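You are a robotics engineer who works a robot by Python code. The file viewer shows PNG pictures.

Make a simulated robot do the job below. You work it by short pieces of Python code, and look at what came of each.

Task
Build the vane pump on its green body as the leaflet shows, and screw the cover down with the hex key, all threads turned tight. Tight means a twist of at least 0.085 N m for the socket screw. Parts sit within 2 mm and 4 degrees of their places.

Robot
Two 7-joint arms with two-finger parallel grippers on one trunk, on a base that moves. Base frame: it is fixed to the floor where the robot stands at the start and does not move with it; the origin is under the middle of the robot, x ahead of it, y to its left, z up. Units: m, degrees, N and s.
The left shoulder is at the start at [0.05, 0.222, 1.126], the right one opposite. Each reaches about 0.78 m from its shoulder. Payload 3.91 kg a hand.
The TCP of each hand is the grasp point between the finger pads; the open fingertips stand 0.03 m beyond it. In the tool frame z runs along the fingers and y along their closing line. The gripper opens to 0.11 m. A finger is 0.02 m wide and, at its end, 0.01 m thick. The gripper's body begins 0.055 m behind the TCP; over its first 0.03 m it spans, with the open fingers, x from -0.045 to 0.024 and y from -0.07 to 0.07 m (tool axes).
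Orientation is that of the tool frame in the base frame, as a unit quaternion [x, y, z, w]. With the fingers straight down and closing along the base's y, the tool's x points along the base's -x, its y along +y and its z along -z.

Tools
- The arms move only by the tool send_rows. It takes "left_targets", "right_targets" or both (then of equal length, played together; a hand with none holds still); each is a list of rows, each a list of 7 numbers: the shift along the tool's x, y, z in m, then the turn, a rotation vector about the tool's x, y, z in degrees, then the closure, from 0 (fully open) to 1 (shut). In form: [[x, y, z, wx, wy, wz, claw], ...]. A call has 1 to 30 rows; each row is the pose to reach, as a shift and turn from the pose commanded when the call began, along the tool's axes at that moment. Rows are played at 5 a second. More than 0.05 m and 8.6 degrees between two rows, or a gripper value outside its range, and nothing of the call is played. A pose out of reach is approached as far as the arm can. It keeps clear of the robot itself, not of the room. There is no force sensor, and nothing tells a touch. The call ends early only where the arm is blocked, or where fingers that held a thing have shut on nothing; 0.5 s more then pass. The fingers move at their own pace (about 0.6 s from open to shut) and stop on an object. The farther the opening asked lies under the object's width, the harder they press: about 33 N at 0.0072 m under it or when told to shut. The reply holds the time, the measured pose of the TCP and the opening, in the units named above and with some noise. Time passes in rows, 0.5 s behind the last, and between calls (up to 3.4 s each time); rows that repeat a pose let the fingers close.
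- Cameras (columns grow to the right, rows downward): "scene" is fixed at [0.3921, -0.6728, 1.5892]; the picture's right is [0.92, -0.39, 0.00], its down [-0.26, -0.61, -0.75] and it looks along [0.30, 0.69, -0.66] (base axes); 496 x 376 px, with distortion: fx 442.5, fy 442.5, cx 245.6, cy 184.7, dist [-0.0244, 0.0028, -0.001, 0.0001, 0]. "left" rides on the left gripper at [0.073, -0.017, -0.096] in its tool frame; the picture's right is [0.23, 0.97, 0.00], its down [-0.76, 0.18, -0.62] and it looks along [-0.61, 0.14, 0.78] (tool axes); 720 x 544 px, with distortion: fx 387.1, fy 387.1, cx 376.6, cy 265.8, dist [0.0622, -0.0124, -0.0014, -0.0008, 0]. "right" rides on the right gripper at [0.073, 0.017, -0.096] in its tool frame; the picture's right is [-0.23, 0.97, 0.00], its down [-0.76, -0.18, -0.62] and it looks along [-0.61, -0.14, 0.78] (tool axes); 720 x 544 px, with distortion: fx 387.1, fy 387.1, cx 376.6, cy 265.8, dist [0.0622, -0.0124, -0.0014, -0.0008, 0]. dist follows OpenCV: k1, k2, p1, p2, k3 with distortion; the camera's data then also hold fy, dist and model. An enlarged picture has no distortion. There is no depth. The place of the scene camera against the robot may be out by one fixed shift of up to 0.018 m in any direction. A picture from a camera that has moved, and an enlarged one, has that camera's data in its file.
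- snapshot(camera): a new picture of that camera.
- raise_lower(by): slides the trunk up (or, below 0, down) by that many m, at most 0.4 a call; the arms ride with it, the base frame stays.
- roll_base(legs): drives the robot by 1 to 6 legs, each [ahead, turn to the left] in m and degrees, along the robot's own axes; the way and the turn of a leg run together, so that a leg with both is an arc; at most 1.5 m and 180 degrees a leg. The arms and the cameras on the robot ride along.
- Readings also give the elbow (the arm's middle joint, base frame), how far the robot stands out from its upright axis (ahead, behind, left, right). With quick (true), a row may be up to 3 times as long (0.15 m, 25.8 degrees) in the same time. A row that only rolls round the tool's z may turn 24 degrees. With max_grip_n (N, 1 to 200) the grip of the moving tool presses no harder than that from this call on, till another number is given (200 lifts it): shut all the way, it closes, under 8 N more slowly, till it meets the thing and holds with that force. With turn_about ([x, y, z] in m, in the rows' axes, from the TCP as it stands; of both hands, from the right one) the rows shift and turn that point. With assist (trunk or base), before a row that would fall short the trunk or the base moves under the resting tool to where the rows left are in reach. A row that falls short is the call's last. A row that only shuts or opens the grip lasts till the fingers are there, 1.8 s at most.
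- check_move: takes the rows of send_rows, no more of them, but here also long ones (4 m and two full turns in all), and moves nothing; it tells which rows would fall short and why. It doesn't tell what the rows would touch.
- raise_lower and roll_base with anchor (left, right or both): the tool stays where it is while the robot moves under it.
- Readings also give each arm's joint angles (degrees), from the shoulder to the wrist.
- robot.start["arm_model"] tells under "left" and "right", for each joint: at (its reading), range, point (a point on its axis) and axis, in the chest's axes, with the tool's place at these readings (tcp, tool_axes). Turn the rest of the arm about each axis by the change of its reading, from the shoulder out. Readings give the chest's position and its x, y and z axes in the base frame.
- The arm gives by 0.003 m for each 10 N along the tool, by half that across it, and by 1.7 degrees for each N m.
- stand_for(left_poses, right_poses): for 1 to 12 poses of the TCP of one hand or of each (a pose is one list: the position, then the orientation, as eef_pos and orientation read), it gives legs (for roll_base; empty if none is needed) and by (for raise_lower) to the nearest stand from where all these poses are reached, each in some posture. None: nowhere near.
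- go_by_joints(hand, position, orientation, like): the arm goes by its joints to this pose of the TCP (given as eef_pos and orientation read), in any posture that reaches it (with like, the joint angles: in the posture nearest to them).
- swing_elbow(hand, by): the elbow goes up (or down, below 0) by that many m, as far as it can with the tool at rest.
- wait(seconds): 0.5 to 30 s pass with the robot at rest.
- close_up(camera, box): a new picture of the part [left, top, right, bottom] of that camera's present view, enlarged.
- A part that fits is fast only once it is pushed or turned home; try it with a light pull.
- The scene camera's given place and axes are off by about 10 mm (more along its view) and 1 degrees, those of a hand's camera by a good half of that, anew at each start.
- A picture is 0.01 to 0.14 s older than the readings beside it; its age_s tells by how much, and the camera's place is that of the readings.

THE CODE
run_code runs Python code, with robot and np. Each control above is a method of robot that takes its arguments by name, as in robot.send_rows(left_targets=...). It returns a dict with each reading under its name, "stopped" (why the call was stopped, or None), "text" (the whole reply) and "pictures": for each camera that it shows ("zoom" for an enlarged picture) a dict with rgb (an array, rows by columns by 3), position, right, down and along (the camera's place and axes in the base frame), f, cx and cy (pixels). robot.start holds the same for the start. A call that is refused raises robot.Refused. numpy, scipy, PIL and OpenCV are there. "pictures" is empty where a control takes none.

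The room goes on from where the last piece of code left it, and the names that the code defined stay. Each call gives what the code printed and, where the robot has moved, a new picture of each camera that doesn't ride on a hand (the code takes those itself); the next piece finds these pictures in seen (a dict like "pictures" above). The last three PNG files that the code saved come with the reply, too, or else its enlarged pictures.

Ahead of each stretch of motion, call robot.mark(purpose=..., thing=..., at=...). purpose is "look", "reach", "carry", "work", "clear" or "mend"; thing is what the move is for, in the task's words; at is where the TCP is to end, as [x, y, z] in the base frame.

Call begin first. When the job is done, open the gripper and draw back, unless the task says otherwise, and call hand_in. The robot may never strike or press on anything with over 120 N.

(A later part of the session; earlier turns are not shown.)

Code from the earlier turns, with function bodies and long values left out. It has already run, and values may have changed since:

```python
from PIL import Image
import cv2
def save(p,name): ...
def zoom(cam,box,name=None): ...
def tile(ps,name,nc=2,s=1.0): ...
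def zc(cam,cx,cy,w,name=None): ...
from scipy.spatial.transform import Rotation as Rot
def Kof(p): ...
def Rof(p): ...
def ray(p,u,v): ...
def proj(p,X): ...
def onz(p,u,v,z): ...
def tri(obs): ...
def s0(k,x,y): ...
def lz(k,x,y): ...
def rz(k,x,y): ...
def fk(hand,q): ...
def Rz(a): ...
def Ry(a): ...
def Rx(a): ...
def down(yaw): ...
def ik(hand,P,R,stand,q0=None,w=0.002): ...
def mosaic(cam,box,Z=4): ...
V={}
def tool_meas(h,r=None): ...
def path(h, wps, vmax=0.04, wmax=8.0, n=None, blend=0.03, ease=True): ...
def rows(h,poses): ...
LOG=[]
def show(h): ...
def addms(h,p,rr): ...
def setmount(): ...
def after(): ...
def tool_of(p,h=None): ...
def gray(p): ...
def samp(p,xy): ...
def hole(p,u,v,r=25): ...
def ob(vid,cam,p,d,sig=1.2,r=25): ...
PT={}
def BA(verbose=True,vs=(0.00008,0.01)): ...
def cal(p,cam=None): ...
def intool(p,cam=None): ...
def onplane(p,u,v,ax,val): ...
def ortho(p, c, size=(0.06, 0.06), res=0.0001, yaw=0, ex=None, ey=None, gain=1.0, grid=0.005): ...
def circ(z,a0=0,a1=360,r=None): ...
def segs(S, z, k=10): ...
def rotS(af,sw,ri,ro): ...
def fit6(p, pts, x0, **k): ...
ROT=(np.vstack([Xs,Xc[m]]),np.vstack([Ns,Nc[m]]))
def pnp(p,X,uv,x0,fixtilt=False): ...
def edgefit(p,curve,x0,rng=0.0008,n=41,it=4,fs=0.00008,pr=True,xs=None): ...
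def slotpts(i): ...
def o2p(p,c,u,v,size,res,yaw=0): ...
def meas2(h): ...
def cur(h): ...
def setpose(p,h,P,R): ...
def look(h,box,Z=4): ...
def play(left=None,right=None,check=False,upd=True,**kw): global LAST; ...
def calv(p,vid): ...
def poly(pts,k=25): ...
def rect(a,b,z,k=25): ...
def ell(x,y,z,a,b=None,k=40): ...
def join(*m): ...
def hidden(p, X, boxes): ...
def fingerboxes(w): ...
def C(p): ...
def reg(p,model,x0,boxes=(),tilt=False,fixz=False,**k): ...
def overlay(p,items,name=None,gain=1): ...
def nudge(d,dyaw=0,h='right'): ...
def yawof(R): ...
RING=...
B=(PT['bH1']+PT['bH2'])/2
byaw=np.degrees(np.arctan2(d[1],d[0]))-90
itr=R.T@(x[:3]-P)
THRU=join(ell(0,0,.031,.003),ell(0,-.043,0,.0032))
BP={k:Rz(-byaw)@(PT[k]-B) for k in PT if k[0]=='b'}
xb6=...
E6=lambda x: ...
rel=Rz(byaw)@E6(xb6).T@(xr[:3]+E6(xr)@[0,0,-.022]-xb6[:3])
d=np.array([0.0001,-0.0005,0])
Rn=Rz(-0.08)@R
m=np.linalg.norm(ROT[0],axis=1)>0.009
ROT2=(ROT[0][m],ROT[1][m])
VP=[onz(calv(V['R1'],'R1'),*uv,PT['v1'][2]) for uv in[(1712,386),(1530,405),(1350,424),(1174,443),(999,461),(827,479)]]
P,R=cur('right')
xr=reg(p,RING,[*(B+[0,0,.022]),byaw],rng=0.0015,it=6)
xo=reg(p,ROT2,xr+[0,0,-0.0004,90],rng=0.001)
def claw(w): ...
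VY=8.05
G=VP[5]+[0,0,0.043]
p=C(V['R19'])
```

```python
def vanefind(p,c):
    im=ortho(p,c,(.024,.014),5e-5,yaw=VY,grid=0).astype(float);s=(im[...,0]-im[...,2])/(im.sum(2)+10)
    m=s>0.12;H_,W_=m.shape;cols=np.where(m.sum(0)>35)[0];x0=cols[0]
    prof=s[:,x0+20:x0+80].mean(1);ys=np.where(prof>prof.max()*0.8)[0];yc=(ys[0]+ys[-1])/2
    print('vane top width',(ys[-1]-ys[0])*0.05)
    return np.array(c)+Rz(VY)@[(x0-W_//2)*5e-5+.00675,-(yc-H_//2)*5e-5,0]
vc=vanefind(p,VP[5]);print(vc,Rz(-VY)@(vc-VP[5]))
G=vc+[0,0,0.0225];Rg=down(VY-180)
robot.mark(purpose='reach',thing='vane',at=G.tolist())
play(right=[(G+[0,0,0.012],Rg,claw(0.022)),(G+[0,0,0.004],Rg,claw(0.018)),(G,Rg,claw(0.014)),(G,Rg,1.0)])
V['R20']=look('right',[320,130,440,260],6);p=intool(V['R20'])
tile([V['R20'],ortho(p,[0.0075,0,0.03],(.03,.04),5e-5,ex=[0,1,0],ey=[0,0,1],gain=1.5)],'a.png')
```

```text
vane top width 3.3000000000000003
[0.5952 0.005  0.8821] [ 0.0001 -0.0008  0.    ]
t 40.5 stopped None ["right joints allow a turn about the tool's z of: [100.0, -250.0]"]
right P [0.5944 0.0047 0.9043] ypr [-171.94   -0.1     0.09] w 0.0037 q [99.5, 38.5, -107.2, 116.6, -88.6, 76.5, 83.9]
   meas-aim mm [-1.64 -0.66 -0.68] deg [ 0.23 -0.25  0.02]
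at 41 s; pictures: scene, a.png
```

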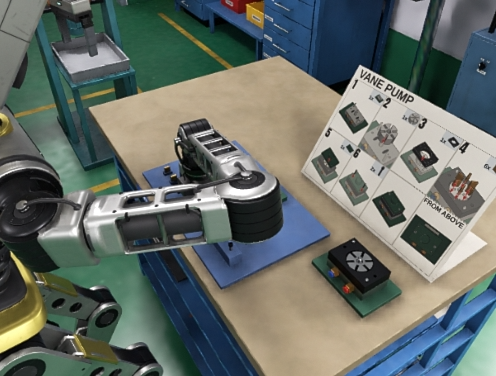

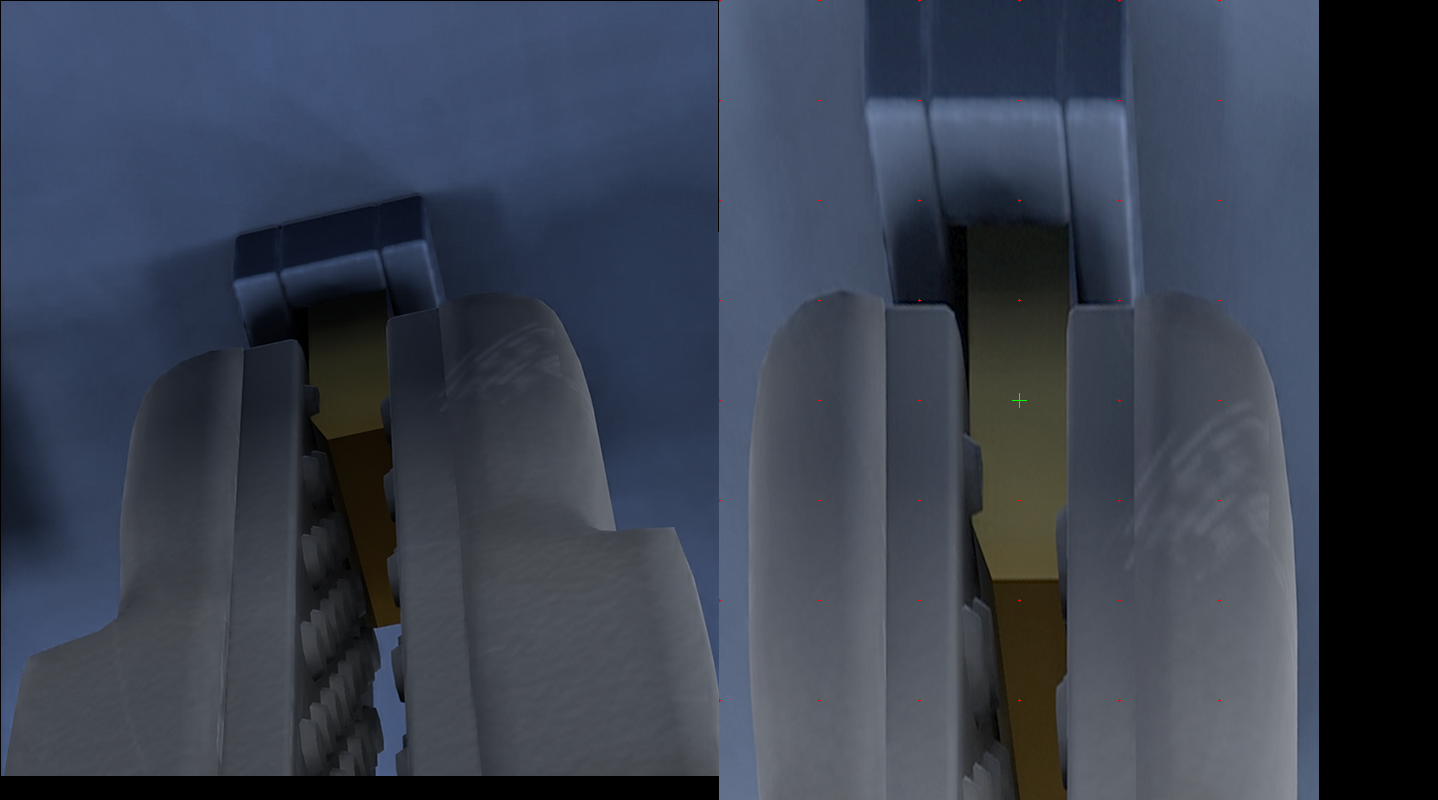

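```python
print(onplane(p,355,434,2,0.0222),onplane(p,385,626,2,0.0222))
RO=np.array([0.8258,-0.2630,0.9083]);ROY=98.2
def slotpos(c,a): return np.array(c[:3])+Rz(a)@[0.0192 if abs((a-ROY+90)%180-90)<10 else 0.0186,0,0]
m=np.linalg.norm(RING[0],axis=1)>0.03;keep=m&(abs(abs(RING[0][:,0])-.022)>.004)|(m&(abs(RING[0][:,1])>.05))
RINGO=(RING[0][keep],RING[1][keep])
def vanelook(name):
    V[name]=look('right',[250,60,530,330],4);p=C(V[name]);VB=[([-.008,-.003,.02],[.008,.003,.045]),([-.011,-.003,-.06],[.011,.003,.031])]
    xo=reg(p,ROT2,[*RO,ROY],VB,rng=0.0022,it=3,fixz=True,pr=False);xo=reg(p,ROT2,xo,VB,rng=0.001,it=4)
    xr=reg(p,RINGO,xo+[-.0004,.0005,.0006,-89.8],VB,rng=0.001)
    return p,xo,xr
def vanecarry(a,psi,name):
    P,R=cur('right');G=slotpos(RO,a)+[0,0,0.0438+0.004];Rg=down(psi)
    u=(P-G)*[1,1,0];u/=np.linalg.norm(u)
    robot.mark(purpose='carry',thing='vane',at=G.tolist())
    play(right=path('right',[(P+[0,0,0.03],R,None,0.02),(P-u*0.05+[0,0,0.07],R),(G+u*0.008+[0,0,0.024],Rg),(G,Rg,None,0.012)],vmax=0.042))
    return vaneshow(a,name)
def vaneshow(a,name):
    p,xo,xr=vanelook(name);P,R=cur('right')
    t=slotpos(xo,a+xo[3]-ROY);print('slot in tool mm',(R.T@(t-P)*1000).round(2),'yaw err',round((a+xo[3]-ROY-yawof(R)+90)%180-90,2))
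    tile([overlay(p,[(ROT2,xo),(RINGO,xr)],None,1.2),ortho(intool(V[name]),[0.0075,0,0.035],(.03,.05),5e-5,ex=[0,1,0],ey=[0,0,1],gain=1.5)],'a.png')
    return t
t=vanecarry(38.2,-141.8,'R21')
```

```text
[0.0068 0.0002 0.0222] [-0.0066 -0.001   0.0222]
t 43.7 stopped None ["right joints allow a turn about the tool's z of: [190.0, -150.0]"]
right P [ 0.8414 -0.2521  0.9555] ypr [-141.91   -0.01    0.07] w 0.0037 q [97.7, 48.9, -101.9, 53.1, -82.3, 88.2, -19.4]
   meas-aim mm [ 1.33 -0.82 -0.79] deg [ 0.12 -0.02 -0.19]
fit [ 0.82573 -0.26383  0.90839 98.05061] med res mm 0.012
fit [ 0.82556 -0.26335  0.90924  8.30672] med res mm 0.013
slot in tool mm [-1.03 -0.42 47.12] yaw err -0.04
at 44 s; pictures: scene
```

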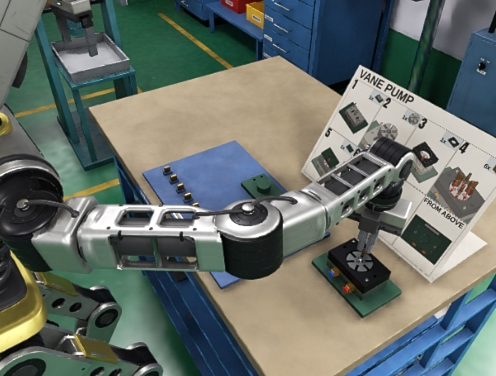

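View /workdir/runs/start0/a.png

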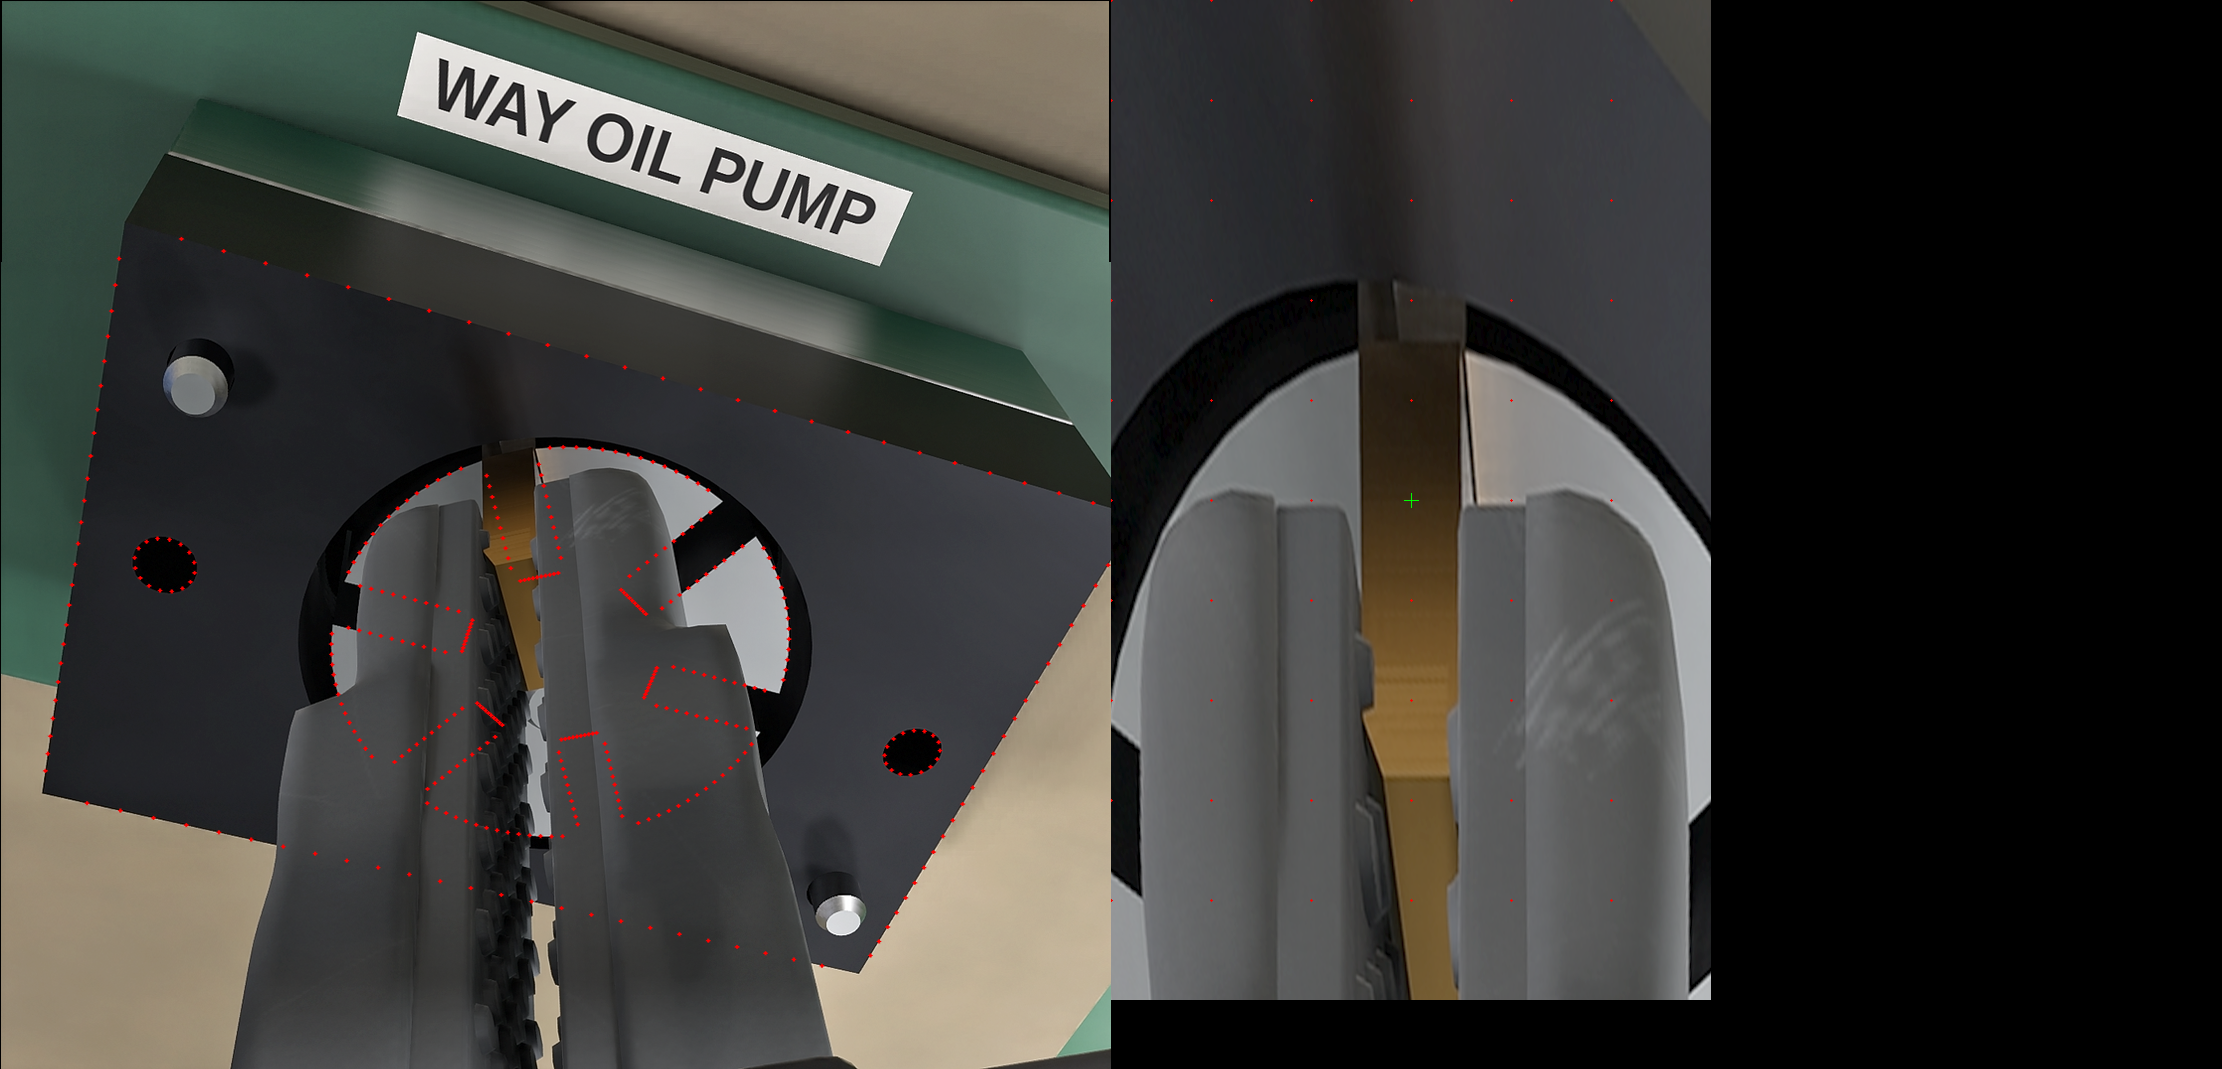

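```python
def hcat(ims,name):
    ims=[i['rgb'] if isinstance(i,dict) else i for i in ims];H=max(i.shape[0] for i in ims)
    o=np.hstack([np.pad(i,((0,H-i.shape[0]),(0,0),(0,0))) for i in ims])
    if o.shape[1]>1990: print('scaled',1990/o.shape[1]);o=cv2.resize(o,None,fx=1990/o.shape[1],fy=1990/o.shape[1],interpolation=cv2.INTER_AREA)
    Image.fromarray(o).save(name)
def vaneshow(a,name):
    p,xo,xr=vanelook(name);P,R=cur('right')
    t=slotpos(xo,a+xo[3]-ROY);print('slot in tool mm',(R.T@(t-P)*1000).round(2),'yaw err',round((a+xo[3]-ROY-yawof(R)+90)%180-90,2))
    hcat([overlay(p,[(ROT2,xo),(RINGO,xr)],None,1.2)[200:900,200:950],ortho(intool(V[name]),[0.0075,0,0.034],(.014,.035),5e-5,ex=[0,1,0],ey=[0,0,1],gain=1.5)],'a.png')
    return t
P,R=cur('right');G=t+[0,0,0.0448]
robot.mark(purpose='carry',thing='vane',at=(t+[0,0,0.032]).tolist())
play(right=[(G,R,1)],upd=False);t=vaneshow(38.2,'R22')
```

```text
t 44.2 stopped None ["right joints allow a turn about the tool's z of: [190.0, -150.0]"]
right P [ 0.8404 -0.2524  0.9532] ypr [-141.91   -0.01    0.07] w 0.0037 q [97.6, 49.1, -101.9, 53.7, -82.3, 87.9, -19.1]
   meas-aim mm [0.37 1.3  0.56] deg [-0.01  0.04  0.02]
fit [ 0.82555 -0.26501  0.90814 98.06492] med res mm 0.011
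fit [ 0.82537 -0.26453  0.90897  8.25257] med res mm 0.016
slot in tool mm [-0.91  0.85 45.05] yaw err -0.02
at 44 s; pictures: scene, a.png
```

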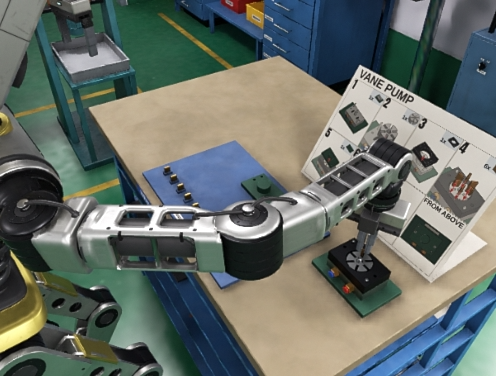

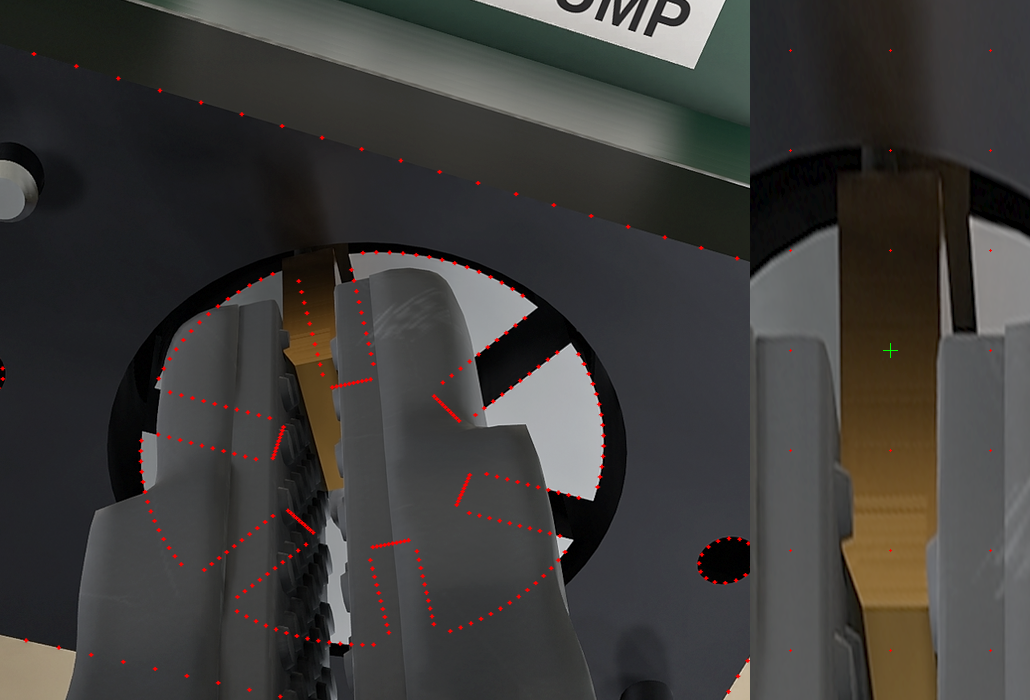

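```python
P,R=cur('right');G=t+[0,0,0.0445]
play(right=[(G,R,1)],upd=False);t=vaneshow(38.2,'R23')
for a,r in LOG[-16:]: print(r['time'],r['chest position'],r['robot x, y, heading'],r['left_eef_pos'])
```

```text
t 44.7 stopped None ["right joints allow a turn about the tool's z of: [190.0, -150.0]"]
right P [ 0.8402 -0.2535  0.9526] ypr [-141.91   -0.01    0.07] w 0.0037 q [97.6, 49.5, -101.9, 53.9, -82.4, 87.9, -19.1]
   meas-aim mm [-0.45  0.08 -0.6 ] deg [ 0.05  0.09 -0.04]
fit [ 0.82633 -0.26404  0.9079  98.11983] med res mm 0.012
fit [ 0.82613 -0.26358  0.90868  8.30537] med res mm 0.016
slot in tool mm [ 1.16 -0.26 44.74] yaw err 0.03
18.1 [0.1991, 0.0253, 1.124] [0.1968, 0.0266, 15.1] [0.4415, 0.4692, 1.1399]
19.1 [0.198, 0.025, 1.1259] [0.1968, 0.0266, 15.1] [0.4415, 0.4692, 1.14]
20.4 [0.1981, 0.025, 1.1258] [0.1968, 0.0266, 15.1] [0.4415, 0.4692, 1.1399]
20.9 [0.1978, 0.0251, 1.1259] [0.1968, 0.0266, 15.1] [0.4413, 0.4692, 1.14]
22.3 [0.1979, 0.025, 1.1258] [0.1968, 0.0266, 15.1] [0.4414, 0.4692, 1.1399]
25.2 [0.1985, 0.0265, 1.1257] [0.1968, 0.0266, 15.1] [0.4413, 0.4693, 1.1399]
27.1 [0.1985, 0.0265, 1.1257] [0.1968, 0.0266, 15.1] [0.4413, 0.4692, 1.1399]
31.4 [0.1989, 0.0251, 1.1261] [0.1968, 0.0266, 15.1] [0.4421, 0.4681, 1.1408]
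32.6 [0.1991, 0.0251, 1.1261] [0.1968, 0.0266, 15.1] [0.4422, 0.4682, 1.1407]
33.7 [0.1989, 0.0251, 1.1262] [0.1968, 0.0266, 15.1] [0.442, 0.4682, 1.1408]
35.8 [0.1981, 0.026, 1.1256] [0.1968, 0.0266, 15.1] [0.4411, 0.4701, 1.1412]
39.0 [0.1981, 0.026, 1.1256] [0.1968, 0.0266, 15.1] [0.4411, 0.4702, 1.1412]
40.5 [0.1981, 0.026, 1.1256] [0.1968, 0.0266, 15.1] [0.441, 0.4701, 1.1412]
43.7 [0.198, 0.0257, 1.1268] [0.1968, 0.0266, 15.1] [0.4411, 0.4701, 1.1412]
44.2 [0.198, 0.0258, 1.1268] [0.1968, 0.0266, 15.1] [0.4411, 0.4701, 1.1412]
44.7 [0.198, 0.0257, 1.1268] [0.1968, 0.0266, 15.1] [0.441, 0.47, 1.1413]
at 45 s; pictures: scene, a.png
```

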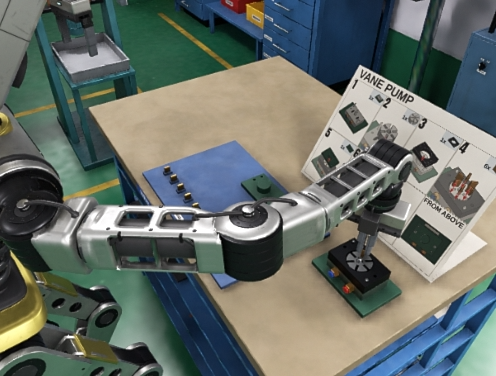

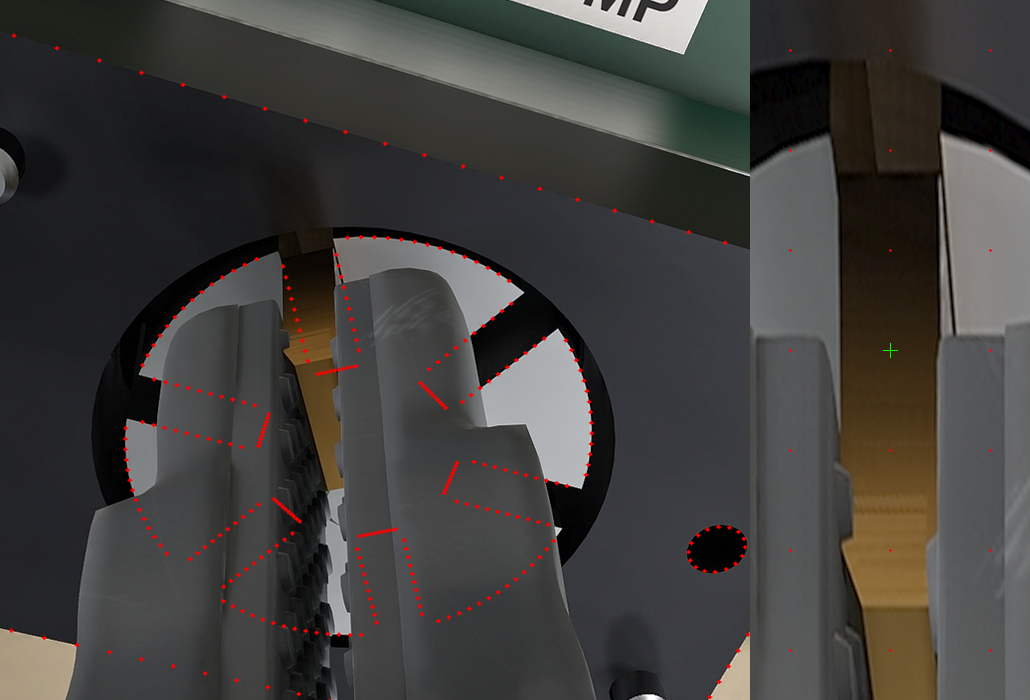

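```python
t=vaneshow(38.2,'R24')
LAST=robot.wait(seconds=0.5);after();print(LAST['time'],LAST['right_eef_pos'],LAST['right_joint angles'])
t=vaneshow(38.2,'R25')
```

```text
fit [ 0.82633 -0.26404  0.9079  98.11856] med res mm 0.012
fit [ 0.82613 -0.26358  0.90868  8.30428] med res mm 0.016
slot in tool mm [ 1.16 -0.26 44.74] yaw err 0.03
45.2 [0.8406, -0.2524, 0.9519] [97.6, 49.5, -101.9, 53.9, -82.4, 87.9, -19.1]
fit [ 0.82624 -0.26416  0.90766 98.09706] med res mm 0.012
fit [ 0.82607 -0.26369  0.90849  8.29678] med res mm 0.013
slot in tool mm [ 1.02 -0.21 44.98] yaw err 0.01
at 45 s; pictures: scene, a.png
```

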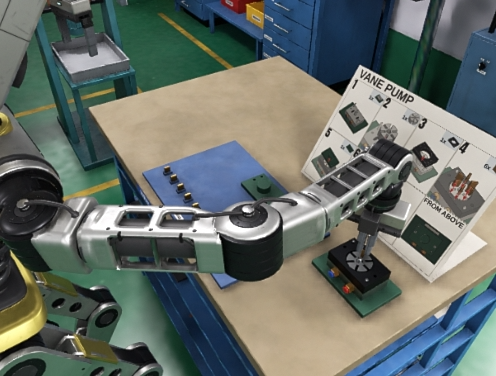

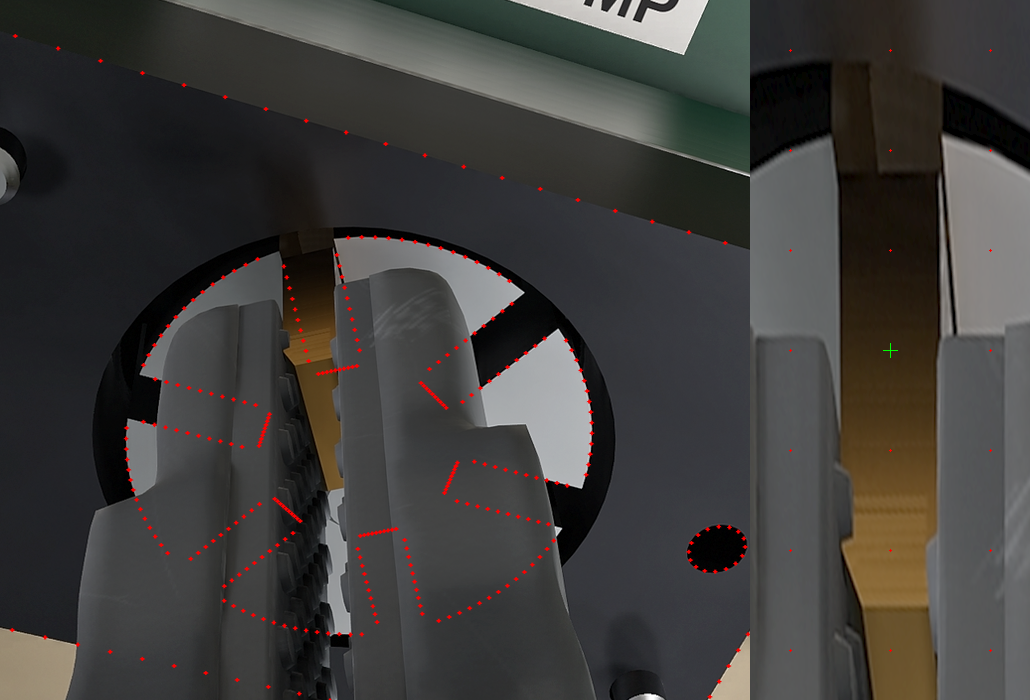

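```python
P,R=cur('right')
play(right=[(P+[0,0,-z],R,1) for z in(0.001,0.002,0.003)],upd=False);t=vaneshow(38.2,'R26')
zc('scene',362,258,82,'b.png');
```

```text
t 46.3 stopped None ["right joints allow a turn about the tool's z of: [190.0, -150.0]"]
right P [ 0.8402 -0.2535  0.9496] ypr [-141.91   -0.01    0.07] w 0.0037 q [97.2, 49.4, -101.9, 53.9, -82.4, 87.5, -19.1]
   meas-aim mm [-0.25  1.31  0.49] deg [ 0.03  0.03 -0.05]
fit [ 0.82595 -0.26448  0.90788 98.11348] med res mm 0.012
fit [ 0.82579 -0.26401  0.90869  8.2896 ] med res mm 0.012
slot in tool mm [ 0.6  -0.15 41.75] yaw err 0.03
at 46 s; pictures: scene, a.png, b.png
```

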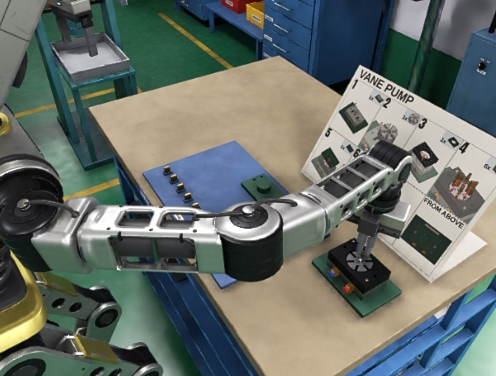

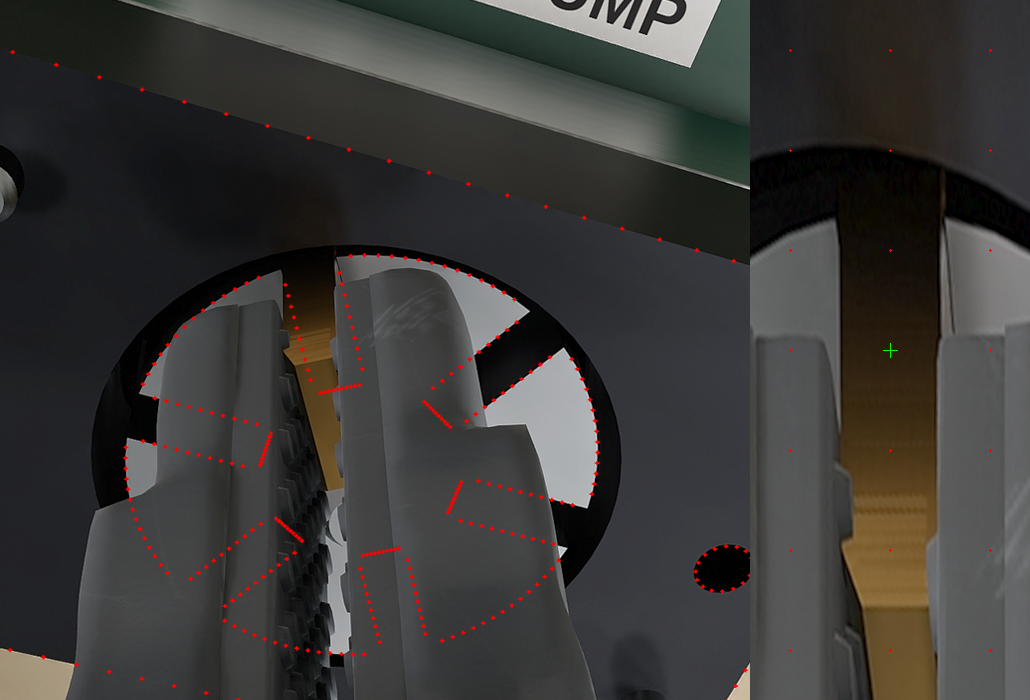

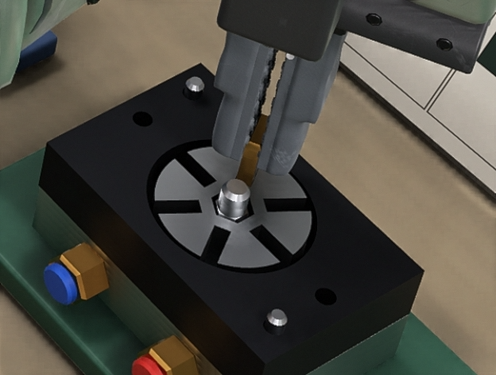

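```python
def vanefinish(t,nxt=None):
    P,R=cur('right');dz=P[2]-t[2]-0.0317;G=P-[0,0,dz]
    robot.mark(purpose='carry',thing='vane',at=G.tolist())
    play(right=([(P-[0,0,dz*0.6],R,1)] if dz>0.004 else [])+[(G,R,1),(G,R,claw(0.014))],upd=False)
    if nxt is not None: return vanereach(nxt)
def vanereach(i):
    P,R=cur('right');G=VP[i]+[0,-0.0005,0.043];u=(G-P)*[1,1,0];u/=np.linalg.norm(u)
    robot.mark(purpose='reach',thing='vane',at=G.tolist())
    play(right=path('right',[(P+[0,0,0.028],R,claw(0.018),0.02),(G-u*0.02+[0,0,0.03],down(VY-180),claw(0.026)),(G,down(VY-180),None,0.02)],vmax=0.045))
    V['vp%d'%i]=look('right',[320,130,440,260],6);p=C(V['vp%d'%i]);vc=vanefind(p,VP[i]);print(vc,Rz(-VY)@(vc-VP[i]))
    hcat([cv2.resize(zc('scene',362,262,82)['rgb'],None,fx=1.8,fy=1.8),ortho(p,vc,(.03,.03),5e-5,yaw=VY,gain=1.3)],'a.png');return vc
def vanegrip(vc):
    G=vc+[0,0,0.0227];Rg=down(VY-180)
    robot.mark(purpose='reach',thing='vane',at=G.tolist())
    play(right=[(G+[0,0,0.012],Rg,claw(0.022)),(G+[0,0,0.004],Rg,claw(0.018)),(G,Rg,claw(0.014)),(G,Rg,1.0)])
    assert 0.003<LAST['right_gripper_width']<0.0052
vc=vanefinish(t,4)
```

```text
t 47.1 stopped None ["right joints allow a turn about the tool's z of: [190.0, -150.0]"]
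right P [ 0.8402 -0.2535  0.9396] ypr [-141.91   -0.01    0.07] w 0.0139 q [96.0, 49.2, -101.9, 53.3, -82.4, 86.4, -19.4]
   meas-aim mm [0.78 1.17 0.08] deg [-0.01  0.16 -0.05]
t 50.1 stopped None ["right joints allow a turn about the tool's z of: [100.0, -250.0]"]
right P [0.5877 0.0453 0.9246] ypr [-171.81   -0.1    -0.13] w 0.0236 q [101.4, 30.3, -105.1, 112.3, -84.4, 78.0, 87.0]
   meas-aim mm [-2.25  0.48 -0.69] deg [-0.2  -0.16  0.22]
vane top width 3.3000000000000003
[0.5896 0.0443 0.8821] [ 0.     -0.0011  0.    ]
at 50 s; pictures: scene, a.png
```

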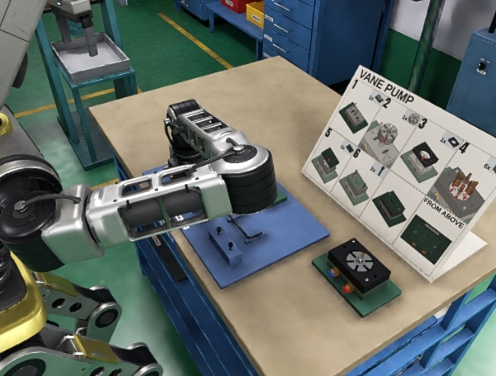

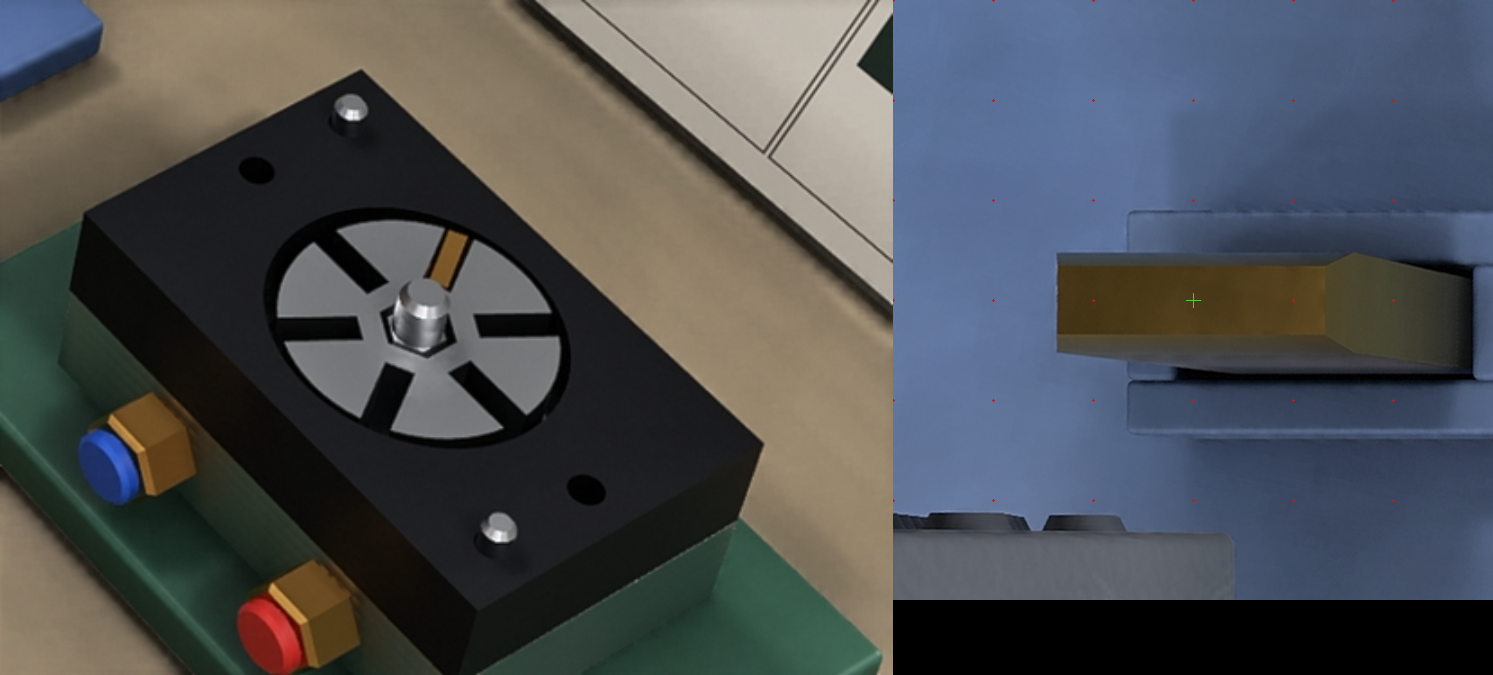

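```python
def slotpos(c,a): return np.array(c[:3])+Rz(a)@[0.0184,0,0]
RO=np.array([0.8258,-0.2636,0.9083])
def vanetrim(t,a,name,h=0.0448,n=3,k=1.0):
    P,R=cur('right');d=(t+R@[0,0.00007,0]-P)*[k,k,0];dz=t[2]+h-P[2]
    play(right=[(P+d*min(1,(i+1)/max(1,n-1))+[0,0,dz*(i+1)/n],R,1) for i in range(n)],upd=False);return vaneshow(a,name)
vanegrip(vc);t=vanecarry(-141.8,-141.8,'R27')
if np.linalg.norm((t-cur('right')[0])[:2])<0.003: t=vanetrim(t,-141.8,'R28')
```

```text
t 51.4 stopped None ["right joints allow a turn about the tool's z of: [80.0, -250.0]"]
right P [0.5897 0.0443 0.9055] ypr [-171.91    0.06    0.16] w 0.0039 q [99.1, 30.7, -106.3, 111.8, -86.8, 75.9, 86.6]
   meas-aim mm [ 0.31 -0.12  1.57] deg [0.4  0.16 0.1 ]
t 54.8 stopped None ["right joints allow a turn about the tool's z of: [190.0, -150.0]"]
right P [ 0.8113 -0.2752  0.9557] ypr [-141.93    0.09    0.05] w 0.0039 q [100.4, 57.3, -103.8, 64.3, -82.7, 88.0, -16.5]
   meas-aim mm [-0.04 -0.26 -0.54] deg [ 0.08  0.15 -0.2 ]
fit [ 0.82507 -0.26347  0.90758 98.21062] med res mm 0.037
fit [ 0.82486 -0.2632   0.90818  8.37777] med res mm 0.018
slot in tool mm [-0.31 -0.61 48.1 ] yaw err 0.14
t 55.6 stopped None ["right joints allow a turn about the tool's z of: [190.0, -150.0]"]
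right P [ 0.8107 -0.2749  0.9524] ypr [-141.93    0.09    0.05] w 0.0039 q [100.1, 57.3, -103.8, 64.4, -82.7, 87.6, -16.5]
   meas-aim mm [ 0.91 -0.16  1.14] deg [-0.01  0.08 -0.22]
fit [ 0.82442 -0.26335  0.90707 98.2401 ] med res mm 0.039
fit [ 0.82424 -0.26307  0.90767  8.41376] med res mm 0.016
slot in tool mm [-0.4  -0.48 45.31] yaw err 0.17
at 56 s; pictures: scene, a.png
```

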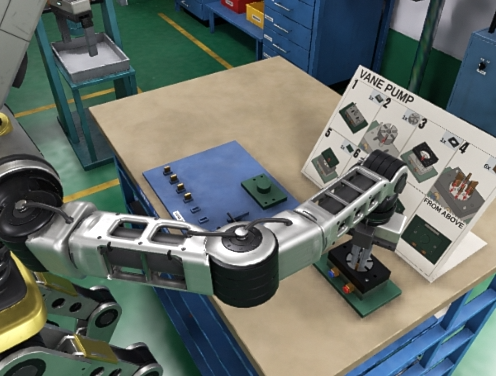

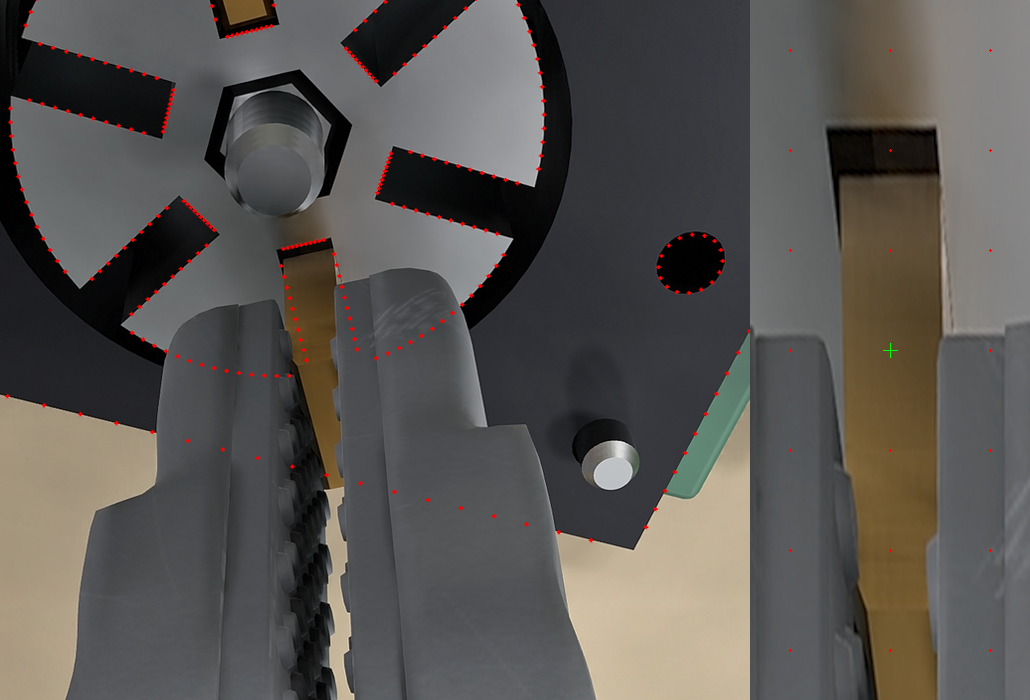

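```python
def vaneslide(t,a,name,over=0.0006):
    P,R=cur('right');e=R.T@(t-P);ey=e[1]+0.00005;s=np.sign(ey);zc_=e[2]-0.0438;ex=np.clip(e[0],-.002,.002)*0.7 if abs(e[0])>0.0004 else 0
    y0=s*max(0,abs(ey)-0.0006)*0.6;y1=ey+s*over if abs(ey)>0.00015 else 0
    z0=max(zc_+0.0003,0)
    pts=[(ex,y0,z0*0.7),(ex,y0,z0)] if z0>0.002 else [(ex,y0,z0)]
    n=max(2,int(np.ceil(abs(y1-y0)/0.0004)))
    pts+=[(ex,y0+(y1-y0)*(i+1)/n,z0+0.0011*(i+1)/n) for i in range(n)]
    play(right=[(P+R@q,R,1) for q in pts],upd=False);print('aimed slot z',round((e[2]-pts[-1][2])*1000,2));return vaneshow(a,name)
t=vaneslide(t,-141.8,'R29')
```

```text
t 56.5 stopped None ["right joints allow a turn about the tool's z of: [190.0, -150.0]"]
right P [ 0.81   -0.2741  0.9495] ypr [-141.93    0.09    0.05] w 0.0039 q [99.8, 57.5, -103.9, 64.8, -82.8, 87.3, -16.2]
   meas-aim mm [ 0.98 -0.19  0.55] deg [-0.02  0.07 -0.19]
aimed slot z 42.4
fit [ 0.82452 -0.26277  0.90702 98.08817] med res mm 0.036
fit [ 0.8244  -0.26251  0.90764  8.47172] med res mm 0.016
slot in tool mm [ 0.03  0.11 42.45] yaw err 0.02
at 57 s; pictures: scene, a.png
```

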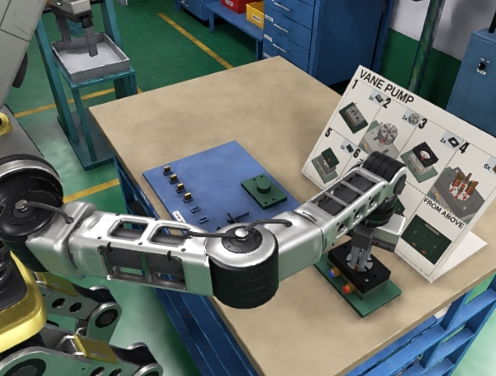

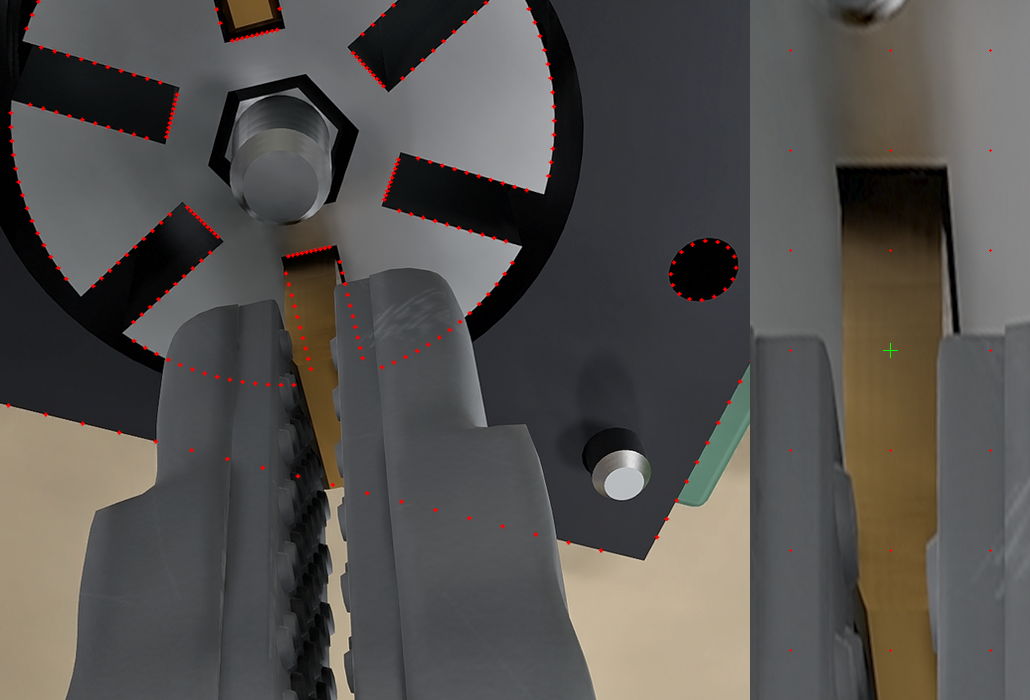

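```python
def vanecarry(a,psi,name):
    P,R=cur('right');G=slotpos(RO,a)+[0,0,0.0438+0.003];Rg=down(psi)
    u=(P-G)*[1,1,0];u/=np.linalg.norm(u)
    robot.mark(purpose='carry',thing='vane',at=(G-[0,0,0.015]).tolist())
    play(right=path('right',[(P+[0,0,0.03],R,None,0.02),(P-u*0.05+[0,0,0.07],R),(G+u*0.008+[0,0,0.026],Rg),(G,Rg,None,0.012)],vmax=0.042))
    assert 0.003<LAST['right_gripper_width']<0.0052
    return vaneshow(a,name)
def near(t,d=0.0028): return np.linalg.norm((t-cur('right')[0])[:2])<d
RO=np.array([0.8255,-0.2636,0.9080])
vc=vanefinish(t,3);import shutil;shutil.copy('a.png','b.png');assert np.linalg.norm(vc-VP[3])<0.003
vanegrip(vc);t=vanecarry(-21.8,-201.7,'R30')
if near(t): t=vaneslide(t,-21.8,'R31')
```

```text
t 57.4 stopped None ["right joints allow a turn about the tool's z of: [190.0, -150.0]"]
right P [ 0.81   -0.2741  0.9387] ypr [-141.93    0.09    0.05] w 0.0139 q [98.4, 57.4, -104.0, 64.8, -82.9, 85.8, -16.6]
   meas-aim mm [ 1.1   0.4  -0.67] deg [-0.05  0.1   0.17]
t 60.7 stopped None ["right joints allow a turn about the tool's z of: [80.0, -260.0]"]
right P [0.5832 0.0852 0.9239] ypr [-171.9    -0.     -0.03] w 0.0236 q [100.3, 22.8, -103.8, 106.6, -83.5, 78.1, 88.9]
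   meas-aim mm [-0.92  0.66 -1.51] deg [-0.04 -0.    0.07]
vane top width 3.3000000000000003
[0.584  0.0846 0.8821] [ 0.     -0.0006  0.    ]
t 62.0 stopped None ["right joints allow a turn about the tool's z of: [80.0, -260.0]"]
right P [0.584  0.0846 0.9053] ypr [-171.91    0.05   -0.08] w 0.0038 q [98.4, 22.5, -105.2, 106.1, -85.7, 76.5, 89.0]
   meas-aim mm [ 0.07 -0.02  1.13] deg [-0.2   0.13  0.1 ]
t 65.7 stopped None ["right joints allow a turn about the tool's z of: [130.0, -210.0]"]
right P [ 0.8428 -0.2708  0.9553] ypr [158.34  -0.07   0.08] w 0.0038 q [98.7, 49.4, -104.0, 50.3, -80.9, 87.9, 36.9]
   meas-aim mm [ 0.3  -0.4   0.57] deg [ 0.13 -0.11  0.06]
fit [ 0.82412 -0.26326  0.90767 97.48445] med res mm 0.01
fit [ 0.82438 -0.26333  0.90852  8.27748] med res mm 0.01
slot in tool mm [-1.79  0.3  47.59] yaw err -0.85
t 66.7 stopped None ["right joints allow a turn about the tool's z of: [130.0, -210.0]"]
right P [ 0.8413 -0.2712  0.9501] ypr [158.34  -0.07   0.08] w 0.0038 q [98.3, 49.8, -104.0, 51.1, -80.9, 87.2, 37.3]
   meas-aim mm [-0.09  0.27  0.33] deg [ 0.04 -0.05 -0.  ]
aimed slot z 42.4
fit [ 0.82401 -0.26377  0.90756 97.59368] med res mm 0.009
fit [ 0.82428 -0.26383  0.90837  8.28463] med res mm 0.008
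slot in tool mm [-0.45 -0.17 42.52] yaw err -0.75
at 67 s; pictures: scene, b.png, a.png
```

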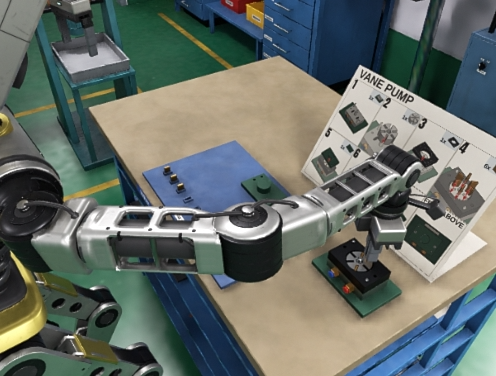

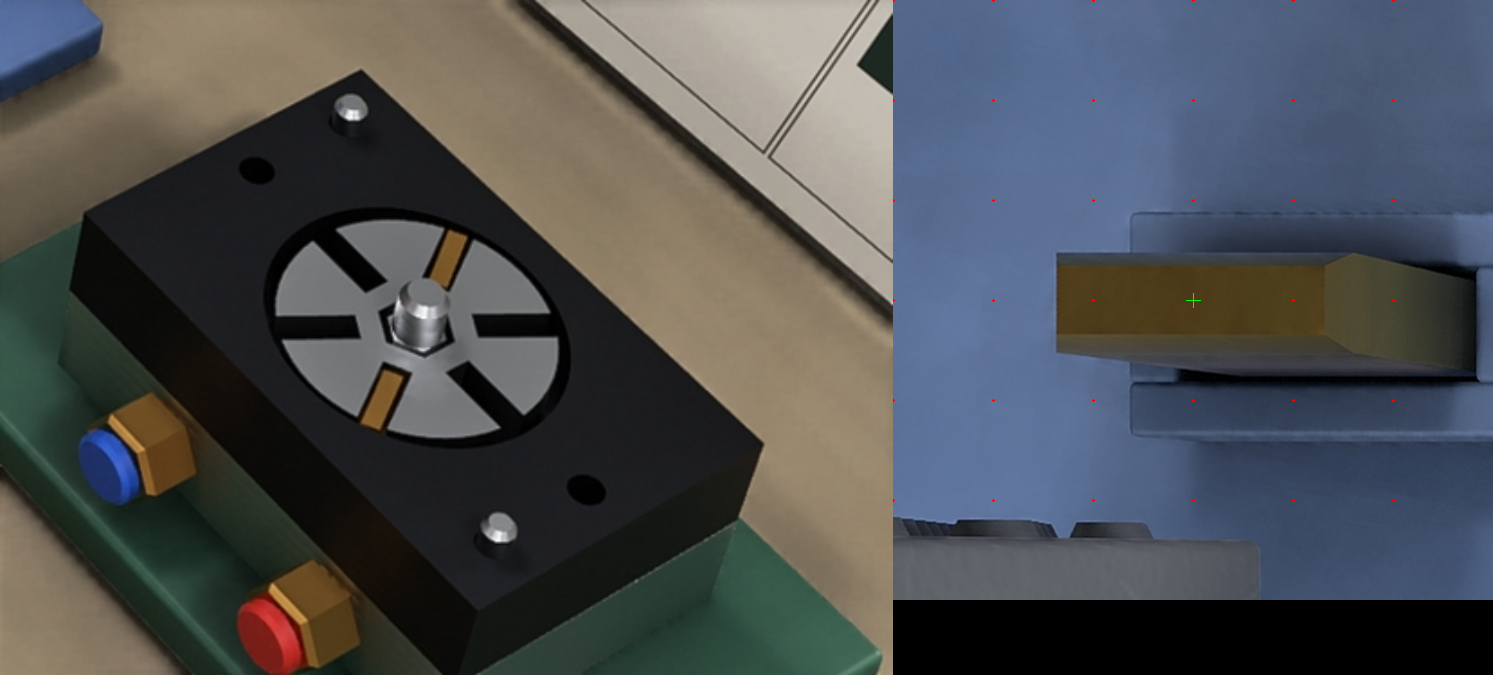

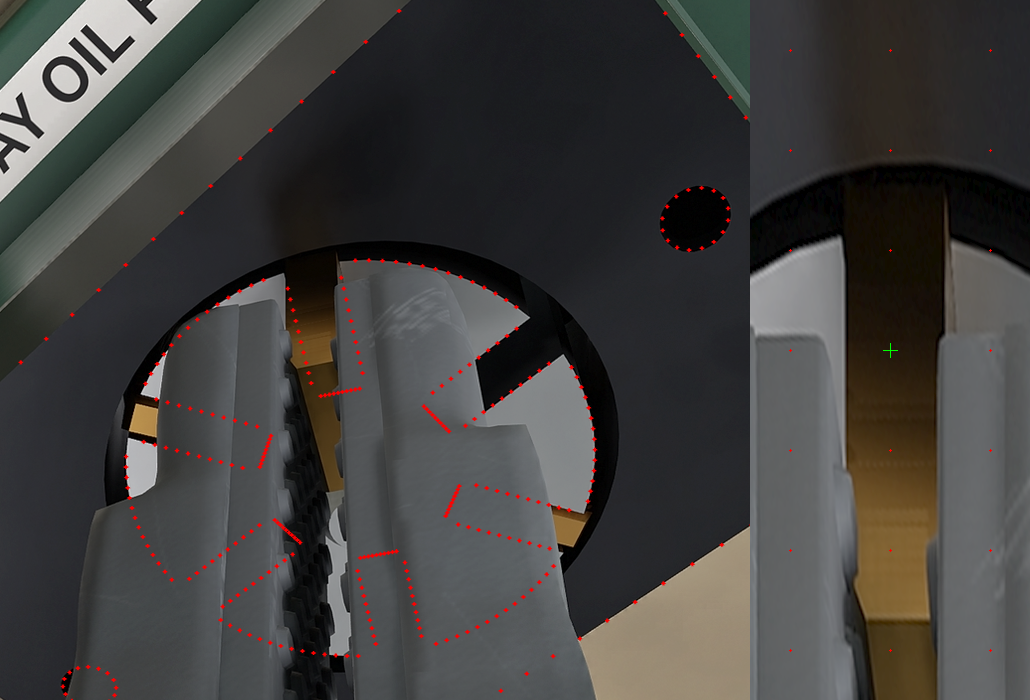

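```python
def vo(k): return ortho(intool(V[k]),[0.0068,0,0.034],(.014,.035),5e-5,ex=[0,1,0],ey=[0,0,1],gain=2.2)
hcat([vo('R30'),vo('R31'),vo('R26'),cv2.resize(zc('scene',366,258,50)['rgb'],None,fx=1.8,fy=1.8)],'a.png')
```

```text
at 67 s; pictures: a.png
```

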